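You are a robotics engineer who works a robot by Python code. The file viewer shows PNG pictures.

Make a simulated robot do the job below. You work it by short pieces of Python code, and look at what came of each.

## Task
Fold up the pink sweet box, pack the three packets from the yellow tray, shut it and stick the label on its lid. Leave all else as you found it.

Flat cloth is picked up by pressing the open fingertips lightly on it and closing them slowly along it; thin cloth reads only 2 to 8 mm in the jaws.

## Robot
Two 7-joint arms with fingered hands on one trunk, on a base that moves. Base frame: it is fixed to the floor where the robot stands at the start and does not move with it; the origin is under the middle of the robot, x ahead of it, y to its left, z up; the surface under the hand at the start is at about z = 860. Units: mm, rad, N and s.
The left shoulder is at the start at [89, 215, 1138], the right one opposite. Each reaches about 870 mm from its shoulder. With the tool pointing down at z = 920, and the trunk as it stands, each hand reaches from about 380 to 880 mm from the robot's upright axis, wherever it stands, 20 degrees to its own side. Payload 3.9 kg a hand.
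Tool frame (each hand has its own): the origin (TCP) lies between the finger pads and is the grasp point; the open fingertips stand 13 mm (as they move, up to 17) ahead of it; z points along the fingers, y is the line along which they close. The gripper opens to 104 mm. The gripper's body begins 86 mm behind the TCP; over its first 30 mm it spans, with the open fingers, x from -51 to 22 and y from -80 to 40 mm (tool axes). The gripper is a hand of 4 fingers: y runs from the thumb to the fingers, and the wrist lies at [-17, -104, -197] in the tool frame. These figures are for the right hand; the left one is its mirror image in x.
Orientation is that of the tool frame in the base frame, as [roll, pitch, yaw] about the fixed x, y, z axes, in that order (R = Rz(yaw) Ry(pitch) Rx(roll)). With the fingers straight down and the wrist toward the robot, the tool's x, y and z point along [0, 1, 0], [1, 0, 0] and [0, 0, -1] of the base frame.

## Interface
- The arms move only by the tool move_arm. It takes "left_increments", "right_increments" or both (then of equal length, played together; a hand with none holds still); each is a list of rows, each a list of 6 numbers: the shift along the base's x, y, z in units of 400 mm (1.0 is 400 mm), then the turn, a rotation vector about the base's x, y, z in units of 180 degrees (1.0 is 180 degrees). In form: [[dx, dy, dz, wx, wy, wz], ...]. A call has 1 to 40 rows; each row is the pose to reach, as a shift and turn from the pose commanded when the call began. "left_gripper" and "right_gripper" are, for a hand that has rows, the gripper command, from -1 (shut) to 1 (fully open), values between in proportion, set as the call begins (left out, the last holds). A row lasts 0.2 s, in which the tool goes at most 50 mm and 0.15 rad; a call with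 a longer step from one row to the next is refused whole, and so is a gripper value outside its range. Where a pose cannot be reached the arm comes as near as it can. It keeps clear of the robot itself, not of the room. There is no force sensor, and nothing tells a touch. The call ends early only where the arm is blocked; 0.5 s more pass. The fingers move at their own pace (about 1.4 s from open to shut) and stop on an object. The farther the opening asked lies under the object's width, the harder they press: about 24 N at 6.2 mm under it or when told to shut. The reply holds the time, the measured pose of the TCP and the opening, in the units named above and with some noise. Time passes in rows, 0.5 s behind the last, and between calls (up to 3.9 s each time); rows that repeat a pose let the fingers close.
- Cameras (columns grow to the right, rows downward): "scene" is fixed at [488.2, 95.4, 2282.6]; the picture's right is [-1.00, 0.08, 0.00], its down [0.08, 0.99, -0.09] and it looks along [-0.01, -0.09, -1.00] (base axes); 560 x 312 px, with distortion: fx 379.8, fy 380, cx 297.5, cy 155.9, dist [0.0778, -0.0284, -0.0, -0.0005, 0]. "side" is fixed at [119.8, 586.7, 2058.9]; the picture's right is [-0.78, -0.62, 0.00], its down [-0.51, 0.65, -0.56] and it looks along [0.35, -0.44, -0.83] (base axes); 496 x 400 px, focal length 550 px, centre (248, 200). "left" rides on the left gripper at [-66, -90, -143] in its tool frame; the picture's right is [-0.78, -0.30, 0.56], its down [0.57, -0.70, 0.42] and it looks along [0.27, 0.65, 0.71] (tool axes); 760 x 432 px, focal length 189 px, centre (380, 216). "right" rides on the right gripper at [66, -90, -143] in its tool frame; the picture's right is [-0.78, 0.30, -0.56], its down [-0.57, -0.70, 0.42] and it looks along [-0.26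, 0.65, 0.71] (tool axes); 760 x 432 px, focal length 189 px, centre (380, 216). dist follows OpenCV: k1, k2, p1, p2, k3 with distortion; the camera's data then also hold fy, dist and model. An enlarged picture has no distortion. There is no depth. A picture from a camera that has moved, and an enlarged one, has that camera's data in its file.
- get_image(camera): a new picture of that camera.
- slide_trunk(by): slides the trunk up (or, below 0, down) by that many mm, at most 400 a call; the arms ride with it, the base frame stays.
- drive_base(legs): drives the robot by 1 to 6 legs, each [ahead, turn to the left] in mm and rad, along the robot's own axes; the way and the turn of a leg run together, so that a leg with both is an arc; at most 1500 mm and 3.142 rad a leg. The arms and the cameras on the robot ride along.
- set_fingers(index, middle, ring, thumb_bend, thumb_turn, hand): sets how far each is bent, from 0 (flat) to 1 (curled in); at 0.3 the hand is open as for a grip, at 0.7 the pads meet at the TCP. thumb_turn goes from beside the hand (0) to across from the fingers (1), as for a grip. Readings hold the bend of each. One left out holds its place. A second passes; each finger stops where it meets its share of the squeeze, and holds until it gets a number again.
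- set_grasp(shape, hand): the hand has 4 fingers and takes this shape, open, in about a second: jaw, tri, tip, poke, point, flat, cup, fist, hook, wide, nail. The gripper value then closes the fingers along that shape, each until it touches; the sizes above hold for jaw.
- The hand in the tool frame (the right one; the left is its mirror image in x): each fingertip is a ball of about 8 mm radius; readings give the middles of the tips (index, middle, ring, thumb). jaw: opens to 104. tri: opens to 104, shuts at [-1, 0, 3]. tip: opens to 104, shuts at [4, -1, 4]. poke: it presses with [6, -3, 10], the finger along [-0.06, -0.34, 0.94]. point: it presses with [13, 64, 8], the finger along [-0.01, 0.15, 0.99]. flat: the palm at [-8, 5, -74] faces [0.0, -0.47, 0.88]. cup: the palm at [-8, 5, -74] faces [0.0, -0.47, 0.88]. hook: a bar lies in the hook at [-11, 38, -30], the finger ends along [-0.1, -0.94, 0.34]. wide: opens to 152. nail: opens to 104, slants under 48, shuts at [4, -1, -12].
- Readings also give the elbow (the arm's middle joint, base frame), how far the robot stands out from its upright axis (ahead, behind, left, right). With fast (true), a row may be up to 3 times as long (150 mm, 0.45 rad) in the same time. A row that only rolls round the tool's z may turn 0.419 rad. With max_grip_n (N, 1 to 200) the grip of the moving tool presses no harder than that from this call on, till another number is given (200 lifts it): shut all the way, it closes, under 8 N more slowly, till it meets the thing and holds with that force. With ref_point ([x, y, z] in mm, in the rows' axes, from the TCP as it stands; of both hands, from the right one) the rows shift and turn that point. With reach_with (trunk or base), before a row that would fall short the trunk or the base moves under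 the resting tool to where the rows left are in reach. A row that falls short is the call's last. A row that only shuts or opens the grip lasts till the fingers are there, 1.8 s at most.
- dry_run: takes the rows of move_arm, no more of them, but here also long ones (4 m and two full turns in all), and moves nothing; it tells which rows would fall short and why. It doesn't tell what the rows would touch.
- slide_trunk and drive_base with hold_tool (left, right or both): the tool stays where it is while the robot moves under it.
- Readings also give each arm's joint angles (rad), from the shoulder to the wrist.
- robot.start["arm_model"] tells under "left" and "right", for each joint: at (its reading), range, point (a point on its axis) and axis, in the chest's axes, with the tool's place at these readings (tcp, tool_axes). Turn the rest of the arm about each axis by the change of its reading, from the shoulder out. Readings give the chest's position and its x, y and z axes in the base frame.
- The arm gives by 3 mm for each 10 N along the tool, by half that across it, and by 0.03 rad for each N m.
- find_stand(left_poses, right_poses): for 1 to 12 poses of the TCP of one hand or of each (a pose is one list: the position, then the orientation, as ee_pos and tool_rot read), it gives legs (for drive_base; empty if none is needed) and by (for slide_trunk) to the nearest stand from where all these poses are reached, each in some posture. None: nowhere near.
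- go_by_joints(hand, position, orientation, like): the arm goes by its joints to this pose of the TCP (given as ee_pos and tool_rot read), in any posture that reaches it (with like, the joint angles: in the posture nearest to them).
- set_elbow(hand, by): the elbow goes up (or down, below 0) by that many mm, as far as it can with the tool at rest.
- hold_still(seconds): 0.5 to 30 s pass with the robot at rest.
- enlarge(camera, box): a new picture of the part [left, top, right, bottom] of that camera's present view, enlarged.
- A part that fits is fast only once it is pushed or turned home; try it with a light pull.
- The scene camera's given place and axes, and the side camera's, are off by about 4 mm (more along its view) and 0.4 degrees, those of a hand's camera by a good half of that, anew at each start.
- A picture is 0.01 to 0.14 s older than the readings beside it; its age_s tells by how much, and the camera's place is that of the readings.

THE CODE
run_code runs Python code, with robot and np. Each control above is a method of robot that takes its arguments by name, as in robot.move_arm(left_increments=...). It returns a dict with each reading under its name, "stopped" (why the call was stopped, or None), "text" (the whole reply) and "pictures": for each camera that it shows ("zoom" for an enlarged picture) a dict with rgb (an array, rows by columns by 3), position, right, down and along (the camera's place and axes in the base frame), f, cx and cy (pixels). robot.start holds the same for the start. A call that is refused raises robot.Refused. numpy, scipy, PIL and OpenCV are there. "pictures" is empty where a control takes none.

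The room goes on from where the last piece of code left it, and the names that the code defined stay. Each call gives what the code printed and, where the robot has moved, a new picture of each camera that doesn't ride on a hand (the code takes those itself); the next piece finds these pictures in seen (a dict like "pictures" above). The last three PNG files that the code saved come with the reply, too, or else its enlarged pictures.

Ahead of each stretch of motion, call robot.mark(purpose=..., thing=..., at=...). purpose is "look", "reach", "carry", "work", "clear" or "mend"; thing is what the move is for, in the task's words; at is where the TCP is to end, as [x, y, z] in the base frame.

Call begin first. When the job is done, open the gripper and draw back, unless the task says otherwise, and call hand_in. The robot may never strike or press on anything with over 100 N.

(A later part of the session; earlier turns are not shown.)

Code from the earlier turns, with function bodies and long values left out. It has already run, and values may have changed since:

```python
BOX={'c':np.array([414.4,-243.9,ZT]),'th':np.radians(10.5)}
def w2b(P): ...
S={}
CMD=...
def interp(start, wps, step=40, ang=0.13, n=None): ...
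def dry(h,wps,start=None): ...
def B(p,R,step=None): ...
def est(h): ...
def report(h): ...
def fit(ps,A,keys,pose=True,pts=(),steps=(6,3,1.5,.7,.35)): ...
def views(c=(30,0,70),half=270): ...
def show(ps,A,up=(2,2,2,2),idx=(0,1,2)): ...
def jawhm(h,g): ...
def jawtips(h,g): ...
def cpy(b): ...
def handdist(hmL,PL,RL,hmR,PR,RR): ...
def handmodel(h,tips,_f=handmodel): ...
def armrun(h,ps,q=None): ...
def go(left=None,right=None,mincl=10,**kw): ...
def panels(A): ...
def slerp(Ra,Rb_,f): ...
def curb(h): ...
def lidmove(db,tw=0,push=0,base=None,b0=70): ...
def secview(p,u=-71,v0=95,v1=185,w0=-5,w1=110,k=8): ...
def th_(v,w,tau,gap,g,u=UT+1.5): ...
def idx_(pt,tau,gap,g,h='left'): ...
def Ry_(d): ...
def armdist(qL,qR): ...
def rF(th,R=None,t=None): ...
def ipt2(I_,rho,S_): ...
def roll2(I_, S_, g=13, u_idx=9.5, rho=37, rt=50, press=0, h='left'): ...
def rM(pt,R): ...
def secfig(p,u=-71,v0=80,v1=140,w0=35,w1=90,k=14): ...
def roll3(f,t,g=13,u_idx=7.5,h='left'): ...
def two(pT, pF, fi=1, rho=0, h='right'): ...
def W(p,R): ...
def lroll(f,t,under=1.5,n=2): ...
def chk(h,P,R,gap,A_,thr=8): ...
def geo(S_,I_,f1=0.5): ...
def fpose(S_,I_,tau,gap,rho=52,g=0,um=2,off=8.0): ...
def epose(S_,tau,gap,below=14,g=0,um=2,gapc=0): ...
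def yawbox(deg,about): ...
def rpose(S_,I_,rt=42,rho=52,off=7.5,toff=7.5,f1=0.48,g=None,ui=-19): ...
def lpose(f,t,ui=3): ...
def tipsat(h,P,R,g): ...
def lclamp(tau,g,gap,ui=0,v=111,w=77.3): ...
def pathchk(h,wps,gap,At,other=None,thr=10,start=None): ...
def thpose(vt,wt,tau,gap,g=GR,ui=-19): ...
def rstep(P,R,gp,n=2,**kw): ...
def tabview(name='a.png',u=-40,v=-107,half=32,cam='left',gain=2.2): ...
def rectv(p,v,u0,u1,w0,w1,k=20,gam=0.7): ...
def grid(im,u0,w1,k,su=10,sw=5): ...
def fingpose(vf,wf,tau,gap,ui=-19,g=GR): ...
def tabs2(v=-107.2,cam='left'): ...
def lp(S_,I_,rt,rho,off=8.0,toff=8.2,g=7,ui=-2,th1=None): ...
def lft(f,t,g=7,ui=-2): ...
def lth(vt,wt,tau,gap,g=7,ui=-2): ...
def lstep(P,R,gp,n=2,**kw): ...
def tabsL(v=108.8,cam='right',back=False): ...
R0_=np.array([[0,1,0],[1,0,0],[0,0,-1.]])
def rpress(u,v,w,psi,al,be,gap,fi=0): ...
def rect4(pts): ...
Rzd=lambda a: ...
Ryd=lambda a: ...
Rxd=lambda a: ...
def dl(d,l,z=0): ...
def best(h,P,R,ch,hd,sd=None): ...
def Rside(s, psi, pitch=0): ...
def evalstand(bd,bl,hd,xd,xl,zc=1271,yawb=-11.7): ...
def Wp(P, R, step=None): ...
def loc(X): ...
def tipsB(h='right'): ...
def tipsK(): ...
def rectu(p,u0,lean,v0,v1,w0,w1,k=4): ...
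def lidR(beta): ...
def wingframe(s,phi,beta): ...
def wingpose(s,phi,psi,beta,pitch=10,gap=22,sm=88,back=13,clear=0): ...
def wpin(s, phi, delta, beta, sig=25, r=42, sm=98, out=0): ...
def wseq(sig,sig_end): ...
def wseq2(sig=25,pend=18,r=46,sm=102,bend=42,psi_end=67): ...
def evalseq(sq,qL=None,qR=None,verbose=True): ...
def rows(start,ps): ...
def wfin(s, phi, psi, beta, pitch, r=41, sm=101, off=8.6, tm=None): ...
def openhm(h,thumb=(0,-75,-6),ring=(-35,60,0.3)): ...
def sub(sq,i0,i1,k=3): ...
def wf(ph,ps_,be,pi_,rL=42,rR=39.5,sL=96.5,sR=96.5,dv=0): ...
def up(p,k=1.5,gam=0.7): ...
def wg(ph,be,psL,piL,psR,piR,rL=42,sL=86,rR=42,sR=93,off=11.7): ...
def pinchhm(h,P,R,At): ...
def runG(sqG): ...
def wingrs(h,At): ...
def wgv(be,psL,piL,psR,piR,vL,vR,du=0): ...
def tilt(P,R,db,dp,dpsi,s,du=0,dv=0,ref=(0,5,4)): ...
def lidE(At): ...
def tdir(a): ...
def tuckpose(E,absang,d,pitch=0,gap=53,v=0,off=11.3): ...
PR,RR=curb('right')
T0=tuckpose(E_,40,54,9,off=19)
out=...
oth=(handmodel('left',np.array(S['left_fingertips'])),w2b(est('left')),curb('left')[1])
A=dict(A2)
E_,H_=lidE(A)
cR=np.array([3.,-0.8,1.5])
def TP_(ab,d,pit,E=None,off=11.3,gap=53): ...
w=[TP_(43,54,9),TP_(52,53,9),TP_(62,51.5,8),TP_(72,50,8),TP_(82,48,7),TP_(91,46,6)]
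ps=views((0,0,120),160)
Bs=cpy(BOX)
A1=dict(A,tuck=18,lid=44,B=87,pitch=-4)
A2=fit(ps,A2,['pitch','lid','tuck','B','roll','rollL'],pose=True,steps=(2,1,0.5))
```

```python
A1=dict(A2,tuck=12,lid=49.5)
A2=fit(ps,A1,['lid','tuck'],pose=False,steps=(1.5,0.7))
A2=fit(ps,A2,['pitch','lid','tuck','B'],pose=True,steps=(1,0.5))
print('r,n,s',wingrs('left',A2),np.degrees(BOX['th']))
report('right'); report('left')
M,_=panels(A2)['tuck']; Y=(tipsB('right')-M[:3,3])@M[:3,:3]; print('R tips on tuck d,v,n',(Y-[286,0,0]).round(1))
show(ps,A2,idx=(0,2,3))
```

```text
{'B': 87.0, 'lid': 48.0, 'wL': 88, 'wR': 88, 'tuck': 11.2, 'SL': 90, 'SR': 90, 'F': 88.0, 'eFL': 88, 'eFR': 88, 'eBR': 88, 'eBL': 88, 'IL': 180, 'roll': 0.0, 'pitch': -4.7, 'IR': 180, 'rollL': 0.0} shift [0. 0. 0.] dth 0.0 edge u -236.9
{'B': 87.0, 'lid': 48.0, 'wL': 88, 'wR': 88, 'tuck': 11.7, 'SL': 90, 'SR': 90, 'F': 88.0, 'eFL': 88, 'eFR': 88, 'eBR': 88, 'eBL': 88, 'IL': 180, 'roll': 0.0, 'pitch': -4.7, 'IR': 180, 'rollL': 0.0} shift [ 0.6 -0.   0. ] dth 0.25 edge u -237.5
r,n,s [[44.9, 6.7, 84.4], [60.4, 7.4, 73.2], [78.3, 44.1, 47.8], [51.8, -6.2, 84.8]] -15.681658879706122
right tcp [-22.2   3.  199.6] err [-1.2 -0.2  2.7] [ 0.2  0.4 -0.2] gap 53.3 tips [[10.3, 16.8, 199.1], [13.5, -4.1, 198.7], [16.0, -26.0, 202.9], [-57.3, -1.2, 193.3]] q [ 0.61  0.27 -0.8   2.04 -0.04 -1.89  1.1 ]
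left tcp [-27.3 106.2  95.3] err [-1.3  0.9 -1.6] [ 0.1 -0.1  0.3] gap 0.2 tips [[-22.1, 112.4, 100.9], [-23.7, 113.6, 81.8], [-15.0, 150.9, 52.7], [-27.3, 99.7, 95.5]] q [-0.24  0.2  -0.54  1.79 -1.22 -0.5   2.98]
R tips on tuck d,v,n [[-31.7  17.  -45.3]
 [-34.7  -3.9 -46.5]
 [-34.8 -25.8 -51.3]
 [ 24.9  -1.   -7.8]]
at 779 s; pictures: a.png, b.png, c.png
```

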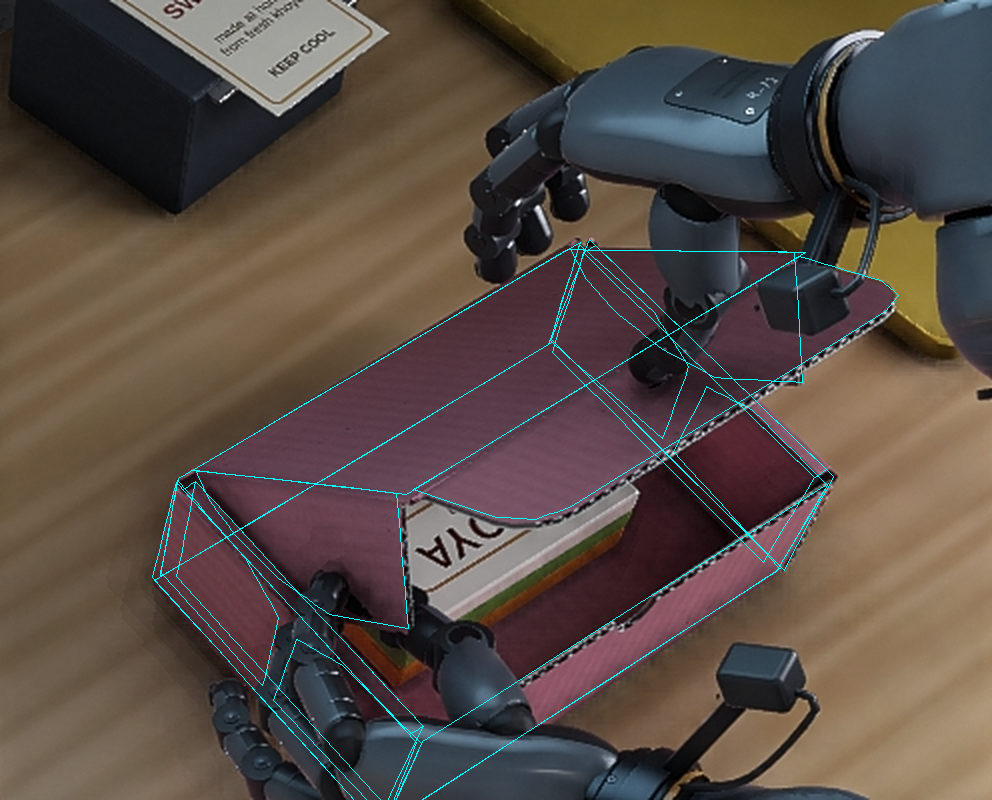

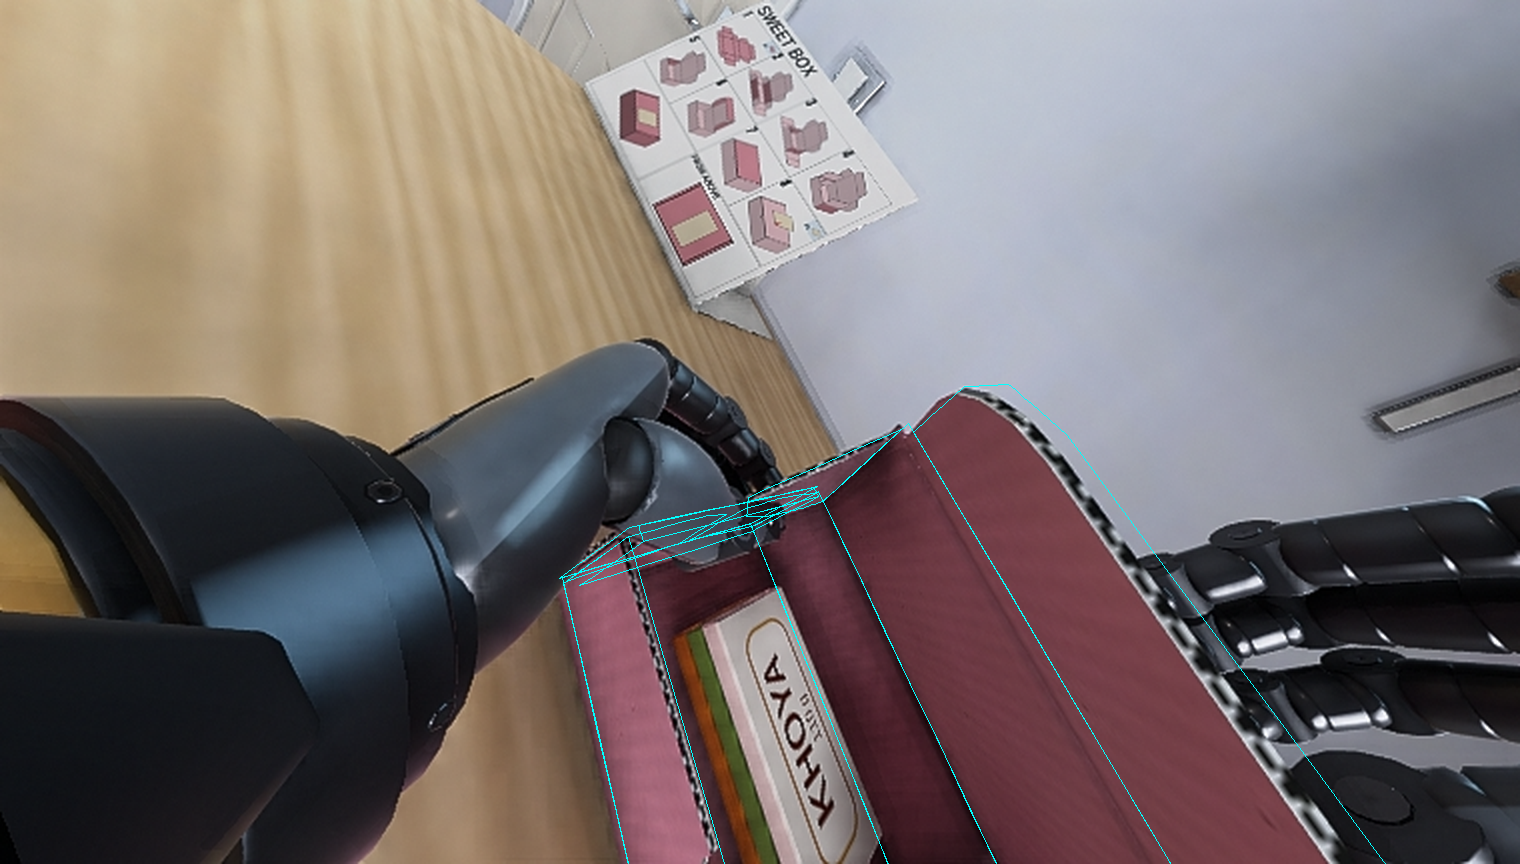

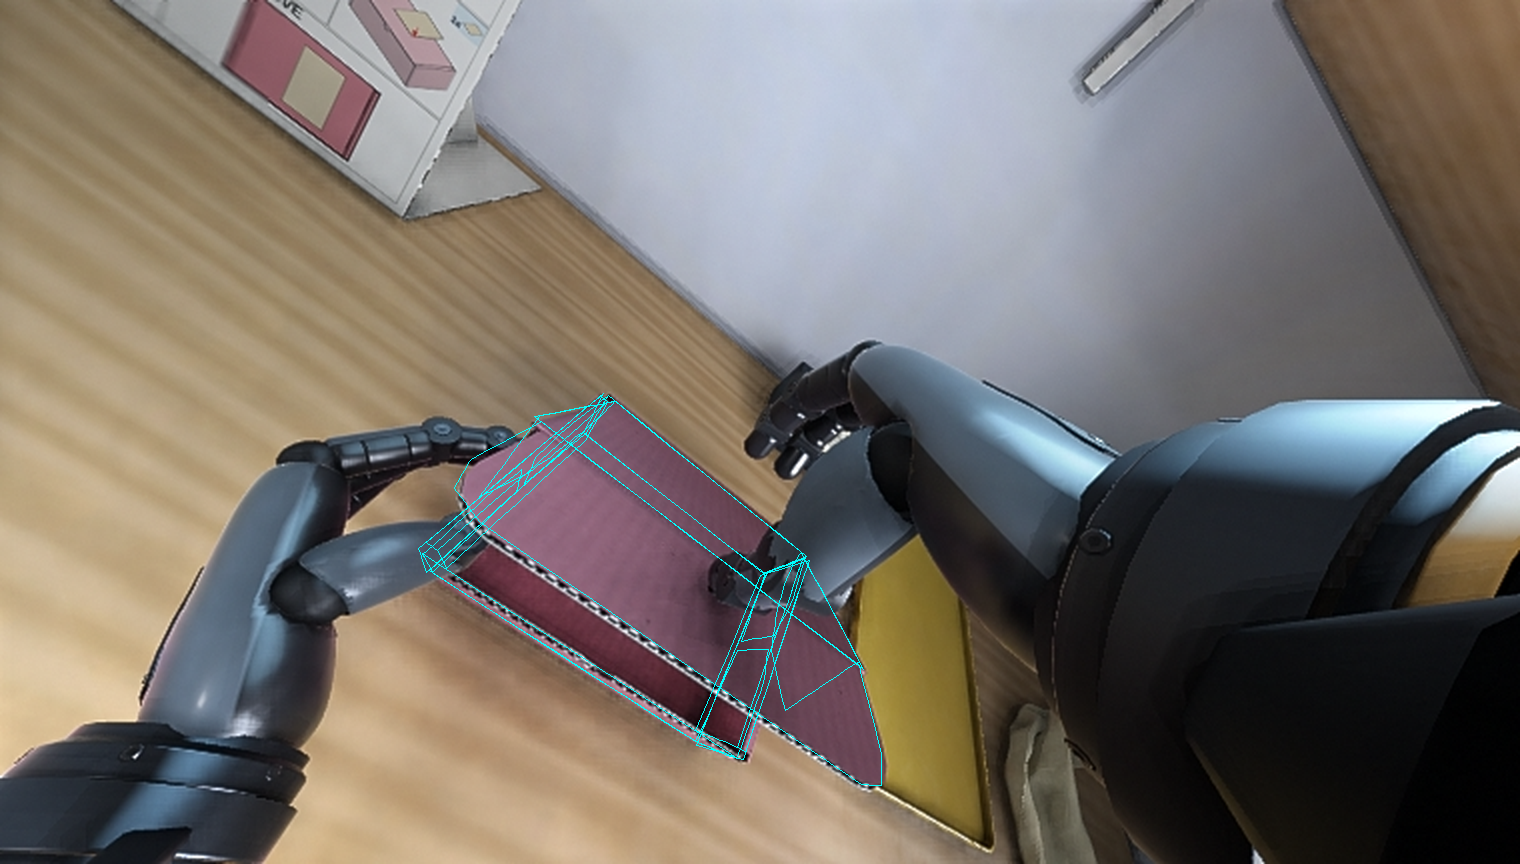

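```python
A=dict(A2)
PR,RR=curb('right')
Rq=Rzd(25)@Ryd(-28)@R0_
def fingpose2(E,absang,d,R,gap=16,v=50,off=11.0,fi=0):
    t,n=tdir(absang); c=E+t*d+n*off; c[1]=v
    return c-R@jawtips('right',gap)[fi],R
Arel=dict(A,pitch=0,lid=46,tuck=2); E2,_=lidE(Arel); print(E2)
oth=(handmodel('left',np.array(S['left_fingertips'])),w2b(est('left')),curb('left')[1])
H1=fingpose2(E2,45,56,Rq,off=14); H0=(H1[0]-Rq[:,2]*38,Rq)
out=[B(PR+[14,0,42],RR,15),B(H0[0]+[25,-15,12],slerp(RR,Rq,0.8)),B(*H0)]
pathchk('right',out,40,Arel,other=oth,thr=16)
o,q=armrun('right',interp(CMD['right'],out+[B(*H1)])); print(o,q.round(2))
print(dry('right',out)[:60])
for ab,d in ((45,56),(60,56),(75,56),(90,55),(105,54),(120,52)):
    P,R=fingpose2(E2,ab,d,Rq); At=dict(Arel,tuck=ab-43)
    oo,q=armrun('right',[B(P,R)],q)
    print(ab,P.round(0),chk('right',P,R,16,At,14),oo,handdist(*oth,jawhm('right',16),P,R),armdist(np.array(S['left_joint angles']),q))
```

```text
[-21.18   0.   173.72]
0 [-16.   3. 211.] {'th2-tuck': 1.9, 'th3-tuck': -3.3} (117, 'cam', 'cam')
1 [-12.   3. 225.] {'th2-tuck': 15.3, 'th3-tuck': 9.9} (128, 'th1', 'cam')
2 [ -7.   3. 239.] {} (138, 'th1', 'cam')
3 [-19.   6. 245.] {} (130, 'th1', 'cam')
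4 [-30.   8. 252.] {} (122, 'th2', 'cam')
5 [-42.  11. 258.] {} (116, 'th2', 'cam')
6 [-53.  14. 265.] {} (110, 'th2', 'cam')
7 [-78.  29. 253.] {} (80, 'th2', 'cam')
[(151, np.float64(0.1), 0), (157, np.float64(0.08), 0), (164, np.float64(0.06), 0), (160, np.float64(0.11), 0), (154, np.float64(0.16), 0), (145, np.float64(0.22), 0), (135, np.float64(0.24), 0), (120, np.float64(0.22), 0), (144, np.float64(0.3), 0)] [ 0.39  0.3  -0.95  2.21 -0.42 -1.48  0.93]
every row is in reach
right fingertips at the last pose, as 
45 [-64.  36. 217.] {'index3-tuck': 2.6, 'middle3-tuck': 8.1, 'th3-tuck': 6.7} [(191, np.float64(0.31), 0)] (70, 'cam', 'th1') 128
60 [-75.  36. 207.] {'index3-tuck': 2.3, 'middle3-tuck': 6.2, 'ring3-tuck': 12.6, 'th3-tuck': 5.3} [(264, np.float64(0.31), 0)] (59, 'cam', 'th1') 120
75 [-84.  36. 195.] {'index3-tuck': 2.1, 'middle3-tuck': 4.0, 'ring3-tuck': 9.1, 'th3-tuck': 5.5} [(252, np.float64(0.31), 0)] (49, 'cam', 'th1') 111
90 [-87.  36. 181.] {'index3-tuck': 1.9, 'middle3-tuck': 1.8, 'ring3-tuck': 5.2, 'th3-tuck': 6.3} [(237, np.float64(0.33), 0)] (44, 'cam', 'th1') 101
105 [-87.  36. 167.] {'index3-tuck': 1.7, 'middle3-tuck': -0.4, 'ring3-tuck': 1.1, 'th3-tuck': 8.0} [(223, np.float64(0.36), 0)] (42, 'cam', 'th1') 90
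120 [-83.  36. 153.] {'index3-tuck': 1.6, 'middle2-tuck': 11.8, 'middle3-tuck': -2.3, 'ring2-tuck': 9.7, 'ring3-tuck': -2.8, 'th3-tuck': 9.7} [(210, np.float64(0.38), 0)] (37, 'cam', 'cam') 80
at 779 s; pictures: scene, side
```

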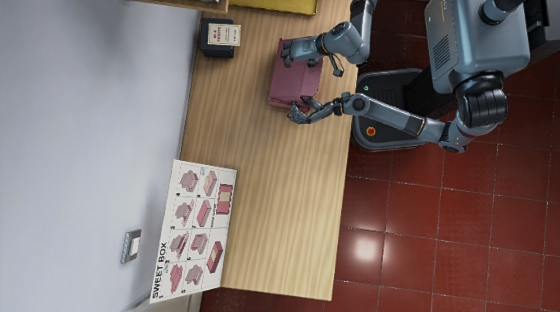

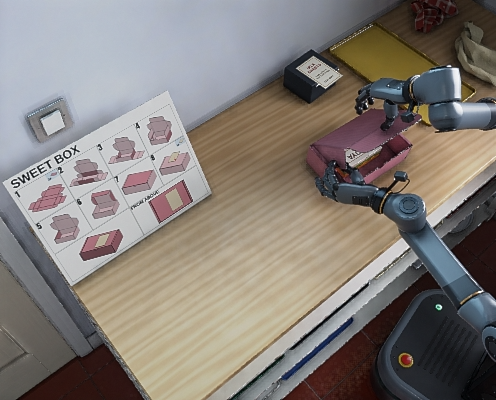

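```python
robot.mark(purpose='mend',thing="the pink sweet box's tuck flap",at=[float(x) for x in out[-1][0]])
out[-1]=B(H0[0]+[3,-1,3],Rq)
r=go(right=out,rg=18)
report('left')
ps=views((0,0,120),160)
Bs=cpy(BOX)
A2=fit(ps,dict(Arel),['pitch','lid','tuck'],pose=True,steps=(3,1.5,0.7))
A2=fit(ps,A2,['lid','tuck','B'],pose=True,steps=(1,0.5))
print('r,n,s',wingrs('left',A2),np.degrees(BOX['th']))
show(ps,A2,idx=(0,2,3))
```

```text
right arm over table 127 margin 0.06
t 781.4 rows 8
right tcp [-77.1  26.5 252.8] err [-1.8 -1.  -3.2] [-0.  -0.1 -0. ] gap 18.5 tips [[-66.2, 40.1, 256.7], [-57.5, 22.8, 257.3], [-49.9, 5.8, 259.9], [-89.3, 19.9, 242.9]] q [ 0.56  0.43 -1.01  2.32 -0.3  -1.64  1.05]
left tcp [-26.3 107.1  96. ] err [-0.3  1.7 -0.9] [ 0.  -0.   0.3] gap 0.2 tips [[-21.3, 112.3, 101.3], [-23.6, 115.6, 83.4], [-14.1, 151.8, 53.4], [-25.6, 101.5, 97.4]] q [-0.24  0.2  -0.54  1.79 -1.21 -0.5   2.96]
{'B': 87.0, 'lid': 43.0, 'wL': 88, 'wR': 88, 'tuck': 5.0, 'SL': 90, 'SR': 90, 'F': 88.0, 'eFL': 88, 'eFR': 88, 'eBR': 88, 'eBL': 88, 'IL': 180, 'roll': 0.0, 'pitch': 0.0, 'IR': 180, 'rollL': 0.0} shift [-12.2  -0.    0. ] dth -1.13 edge u -225.3
{'B': 87.0, 'lid': 43.0, 'wL': 88, 'wR': 88, 'tuck': 5.0, 'SL': 90, 'SR': 90, 'F': 88.0, 'eFL': 88, 'eFR': 88, 'eBR': 88, 'eBL': 88, 'IL': 180, 'roll': 0.0, 'pitch': 0.0, 'IR': 180, 'rollL': 0.0} shift [0. 0. 0.] dth 0.0 edge u -225.3
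r,n,s [[46.6, 6.4, 82.1], [60.0, 9.1, 69.9], [73.9, 45.0, 41.3], [51.8, -4.7, 81.7]] -16.806658879706127
at 781 s; pictures: scene, side, a.png, b.png, c.png
```

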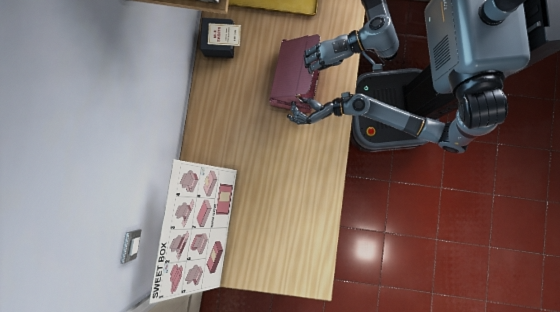

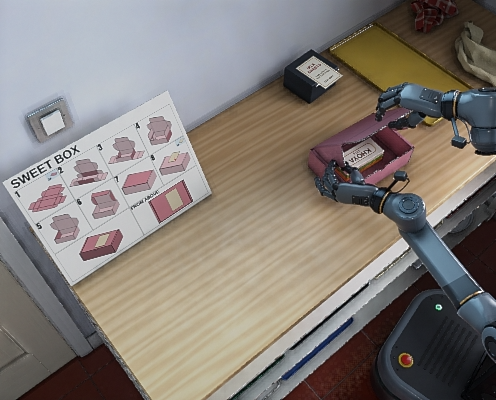

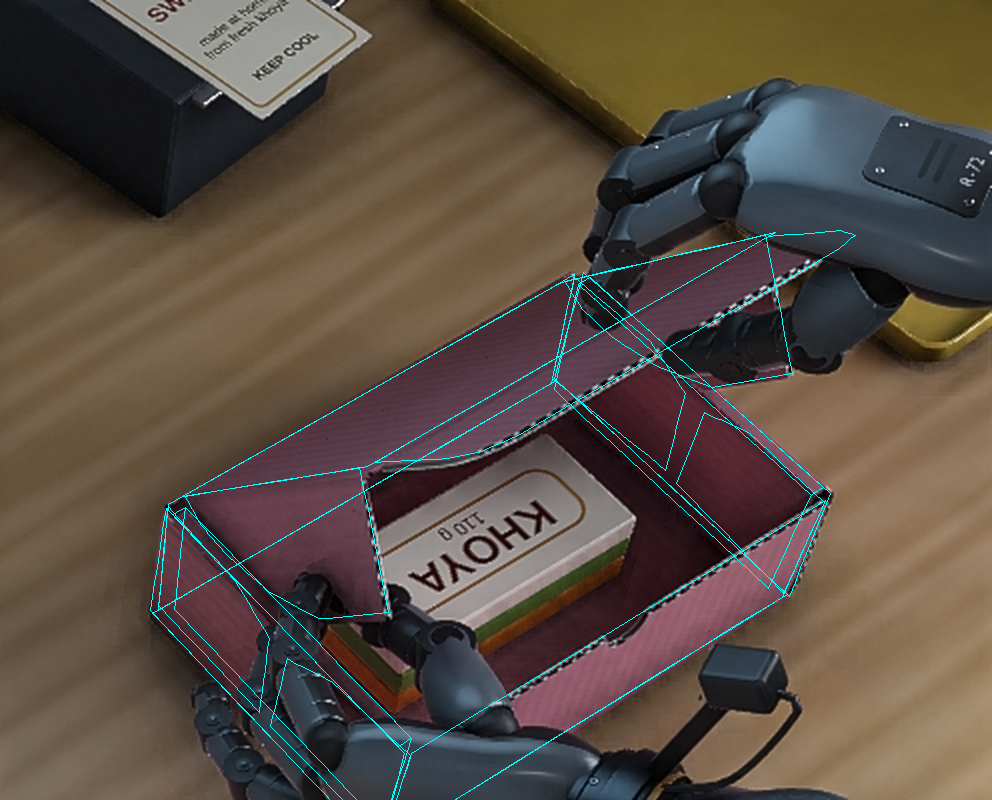

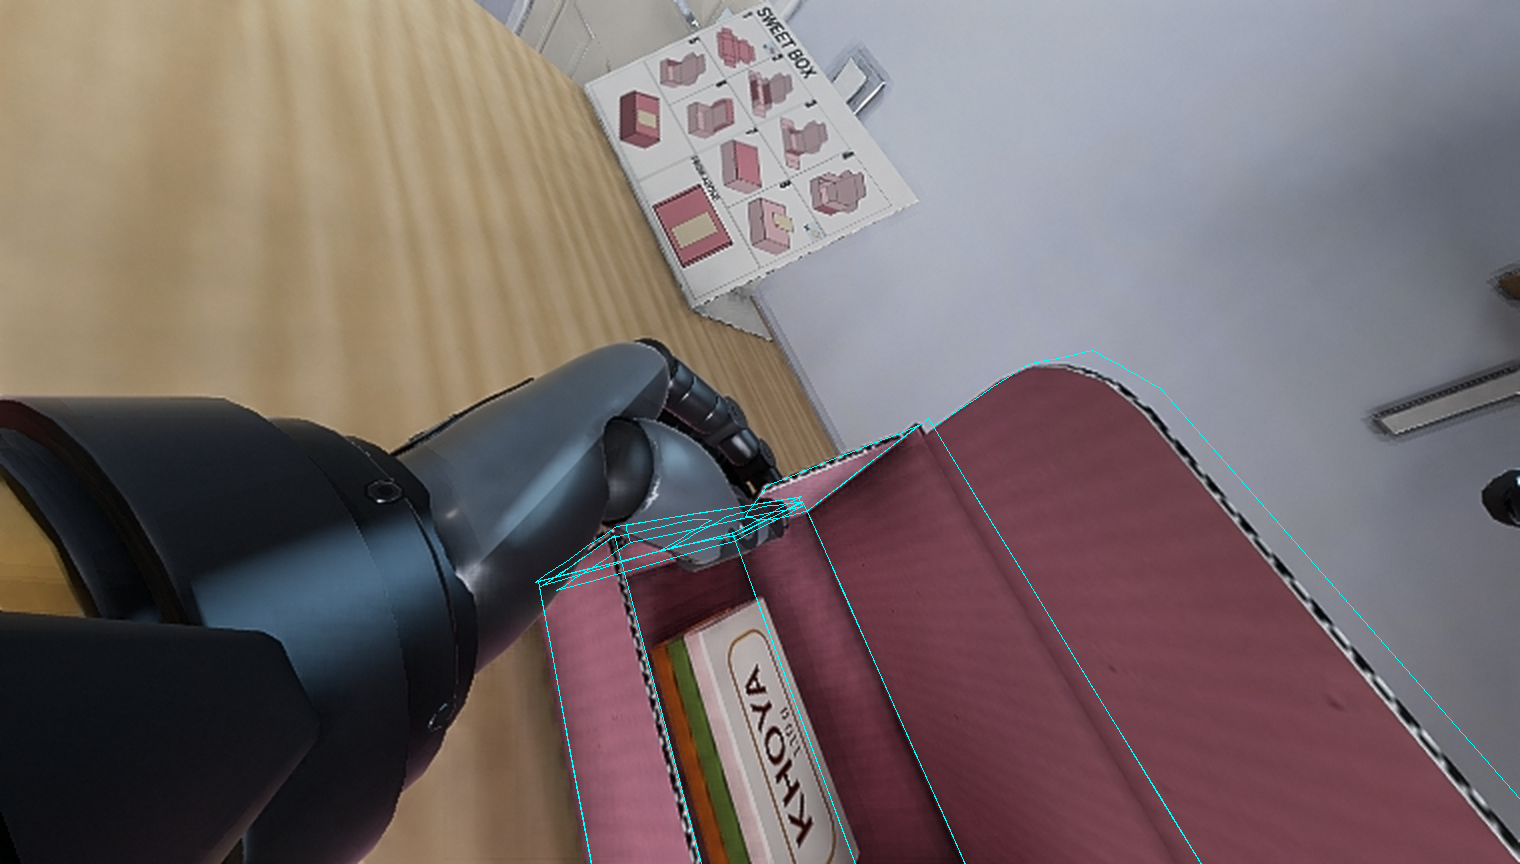

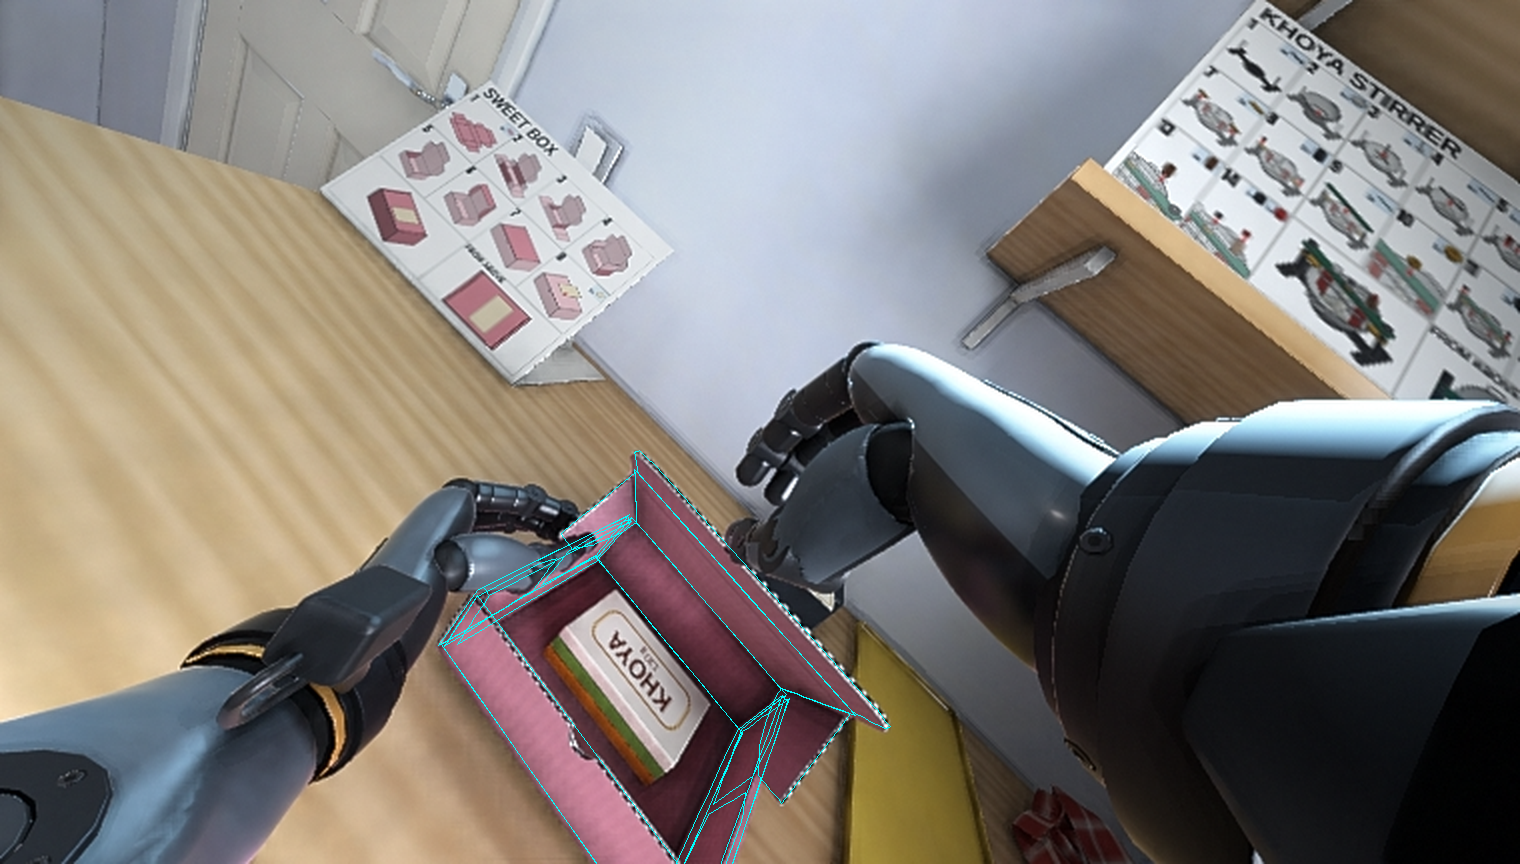

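```python
A=dict(A2); E2,_=lidE(A); print(E2)
cR=np.array([2.,1.,2.])
def FP(ab,d,E=None,off=10.0,gap=18,v=52,R=None):
    P,R=fingpose2(E2 if E is None else E,ab,d,Rq if R is None else R,gap=gap,v=v,off=off); return B(P+cR,R,50)
w0=fingpose2(E2,45,53,Rq,gap=18,v=52,off=13.5)
w=[B(w0[0]+cR-Rq[:,2]*18,Rq),B(w0[0]+cR,Rq),FP(52,53),FP(62,52.5),FP(72,52),FP(82,51)]
oth=(handmodel('left',np.array(S['left_fingertips'])),w2b(est('left')),curb('left')[1])
pathchk('right',w[:2],18,A,other=oth,thr=12)
robot.mark(purpose='work',thing="the pink sweet box's tuck flap",at=[float(x) for x in w[-1][0]])
r=go(right=w)
report('left')
ps=views((0,0,120),160)
Bs=cpy(BOX)
A2=fit(ps,dict(A,tuck=30,lid=45),['pitch','lid','tuck'],pose=True,steps=(4,2,1,0.5))
print('r,n,s',wingrs('left',A2),np.degrees(BOX['th']))
def ontuck(At):
    M,_=panels(At)['tuck']; Y=(tipsB('right')-M[:3,3])@M[:3,:3]; return ((Y-[286,0,0])*[1,1,-1]).round(1).tolist()
print('d,v,n',ontuck(A2))
show(ps,A2,idx=(0,2,3))
```

```text
[-15.53   0.   178.72]
0 [-61.  35. 239.] {'th3-tuck': 5.1} (74, 'th1', 'cam')
1 [-53.  39. 224.] {'index3-tuck': 7.8, 'th2-tuck': 11.0, 'th3-tuck': 3.1} (68, 'th1', 'cam')
right arm over table 126 margin 0.26
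t 783.1 rows 6
right tcp [-77.9  39.  195. ] err [-3.2  0.4  1.5] [ 0.3 -0.3  0.1] gap 18.8 tips [[-65.2, 54.2, 200.1], [-58.3, 35.3, 199.5], [-50.8, 18.3, 202.1], [-91.3, 32.5, 184.7]] q [ 0.47  0.43 -1.13  2.22 -0.45 -1.54  1.17]
left tcp [-16.3 106.6  94.8] err [-0.4  1.5 -2.1] [ 0.  -0.   0.3] gap 0.2 tips [[-11.4, 111.9, 100.1], [-13.7, 115.1, 82.2], [-5.0, 151.5, 52.1], [-15.9, 100.1, 95.8]] q [-0.24  0.2  -0.54  1.79 -1.22 -0.5   2.97]
{'B': 87.0, 'lid': 45.0, 'wL': 88, 'wR': 88, 'tuck': 24.0, 'SL': 90, 'SR': 90, 'F': 88.0, 'eFL': 88, 'eFR': 88, 'eBR': 88, 'eBL': 88, 'IL': 180, 'roll': 0.0, 'pitch': 0.0, 'IR': 180, 'rollL': 0.0} shift [-0.3 -0.6  0. ] dth -1.0 edge u -225.0
r,n,s [[46.0, 6.4, 83.8], [59.8, 9.1, 72.1], [75.1, 45.1, 44.4], [51.5, -5.6, 83.6]] -17.806658879706127
d,v,n [[51.9, 53.6, 2.2], [44.9, 34.8, 4.5], [38.9, 17.9, 10.1], [69.0, 31.4, -22.4]]
at 783 s; pictures: scene, side, a.png, b.png, c.png
```

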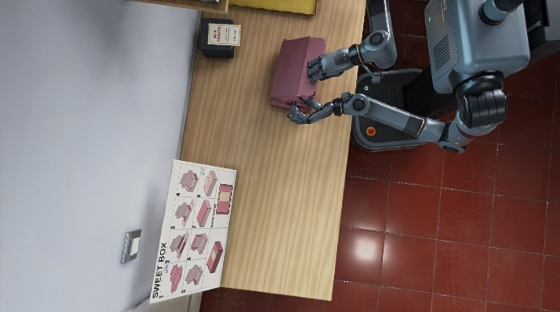

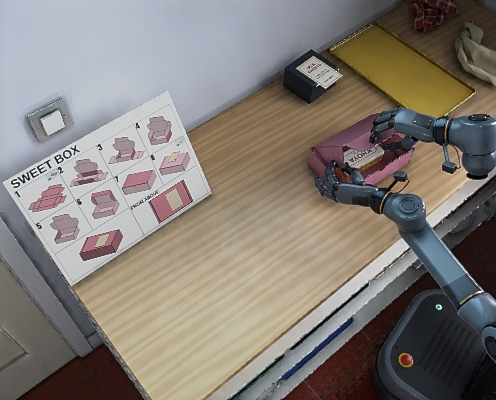

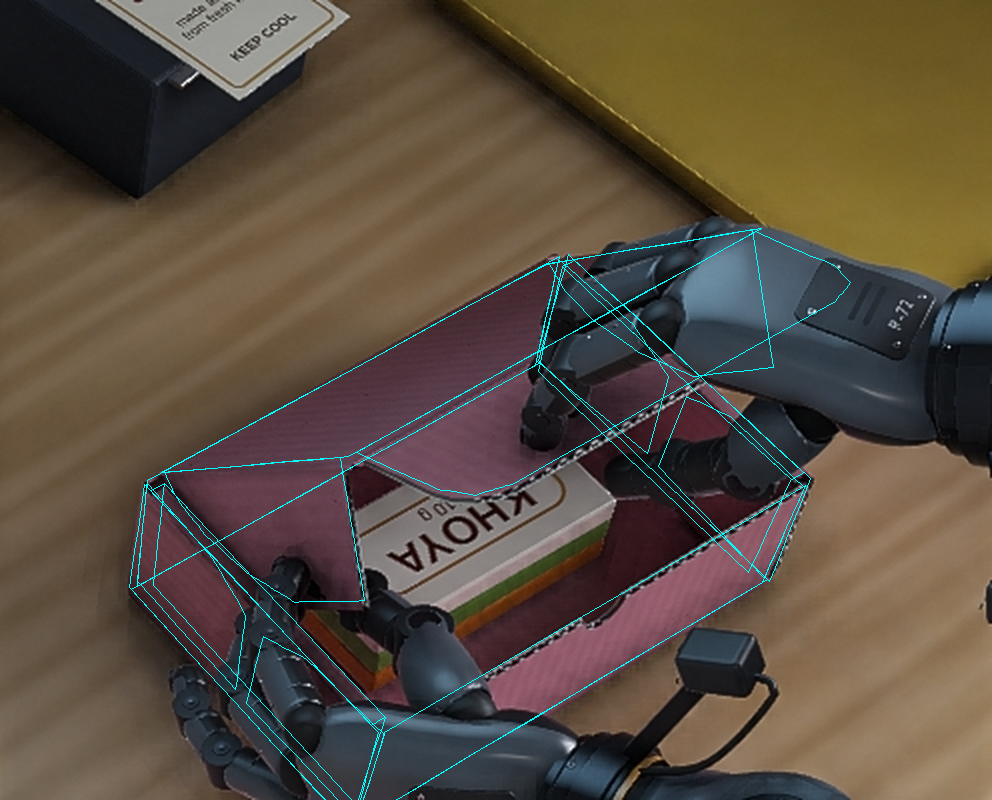

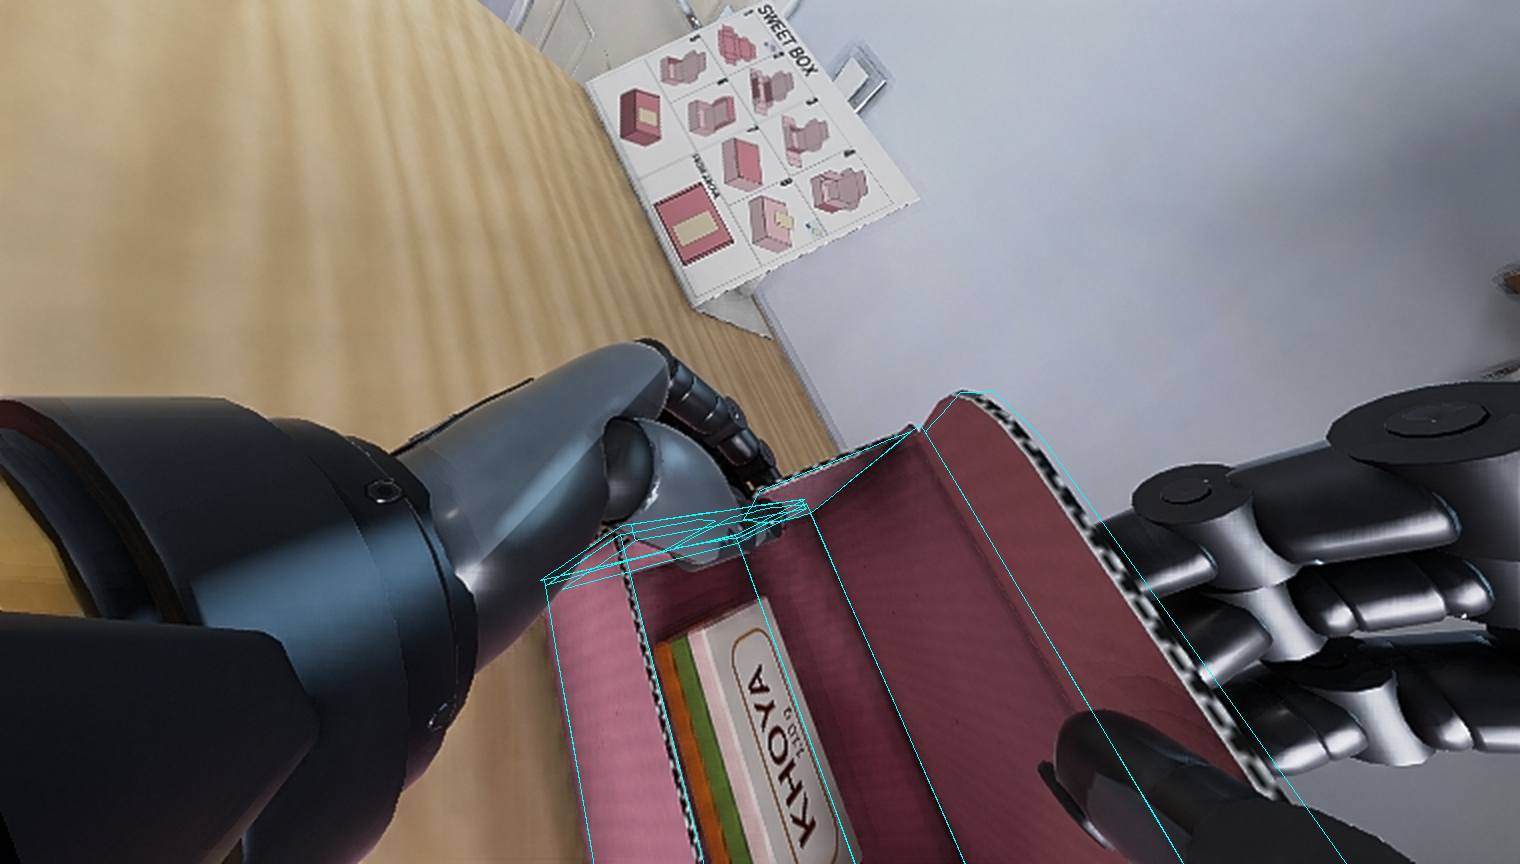

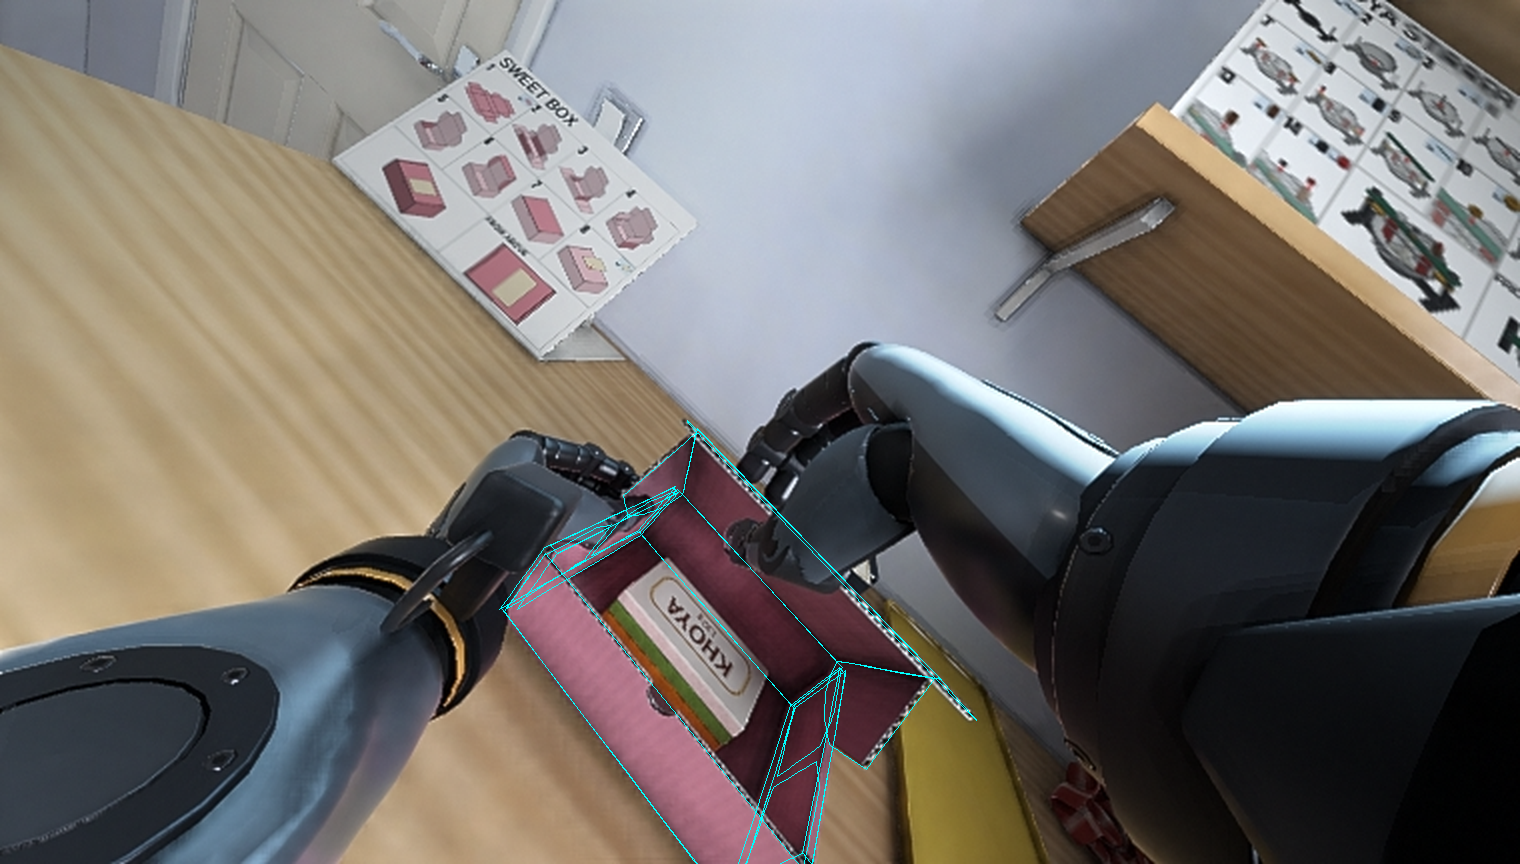

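```python
A=dict(A2); E2,_=lidE(A); print(E2)
w=[FP(90,50.5),FP(100,50),FP(110,50)]
robot.mark(purpose='work',thing="the pink sweet box's tuck flap",at=[float(x) for x in w[-1][0]])
r=go(right=w)
report('left')
ps=views((0,0,120),160)
Bs=cpy(BOX)
A2=fit(ps,dict(A,tuck=54,lid=46),['pitch','lid','tuck'],pose=True,steps=(4,2,1,0.5))
print('r,n,s',wingrs('left',A2),np.degrees(BOX['th']))
print('d,v,n',ontuck(A2))
show(ps,A2,idx=(0,2,3))
```

```text
[-19.32   0.   175.42]
right arm over table 135 margin 0.32
t 784.2 rows 3
right tcp [-81.7  39.  167.5] err [-1.9  0.4  2. ] [ 0.1 -0.4 -0.1] gap 20.3 tips [[-71.8, 52.2, 172.9], [-60.9, 35.9, 172.7], [-54.6, 18.2, 174.7], [-95.1, 32.5, 157.2]] q [ 0.45  0.44 -1.18  2.17 -0.5  -1.51  1.23]
left tcp [-17.8 107.7  95. ] err [-0.4  2.3 -1.9] [ 0.  -0.   0.3] gap 0.2 tips [[-14.0, 113.2, 100.6], [-15.4, 116.3, 82.5], [-7.3, 152.8, 52.4], [-17.3, 101.2, 96.1]] q [-0.24  0.2  -0.54  1.79 -1.21 -0.5   2.97]
{'B': 87.0, 'lid': 45.0, 'wL': 88, 'wR': 88, 'tuck': 66.0, 'SL': 90, 'SR': 90, 'F': 88.0, 'eFL': 88, 'eFR': 88, 'eBR': 88, 'eBL': 88, 'IL': 180, 'roll': 0.0, 'pitch': 0.0, 'IR': 180, 'rollL': 0.0} shift [-0.2  0.1  0. ] dth 0.02 edge u -224.8
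r,n,s [[46.3, 7.8, 84.6], [59.6, 10.3, 72.0], [75.0, 46.4, 44.3], [51.4, -4.4, 83.5]] -17.78165887970613
d,v,n [[50.6, 52.5, 12.6], [40.4, 36.2, 9.0], [33.8, 18.5, 8.9], [77.6, 32.8, 4.8]]
at 784 s; pictures: scene, side, a.png, b.png, c.png
```

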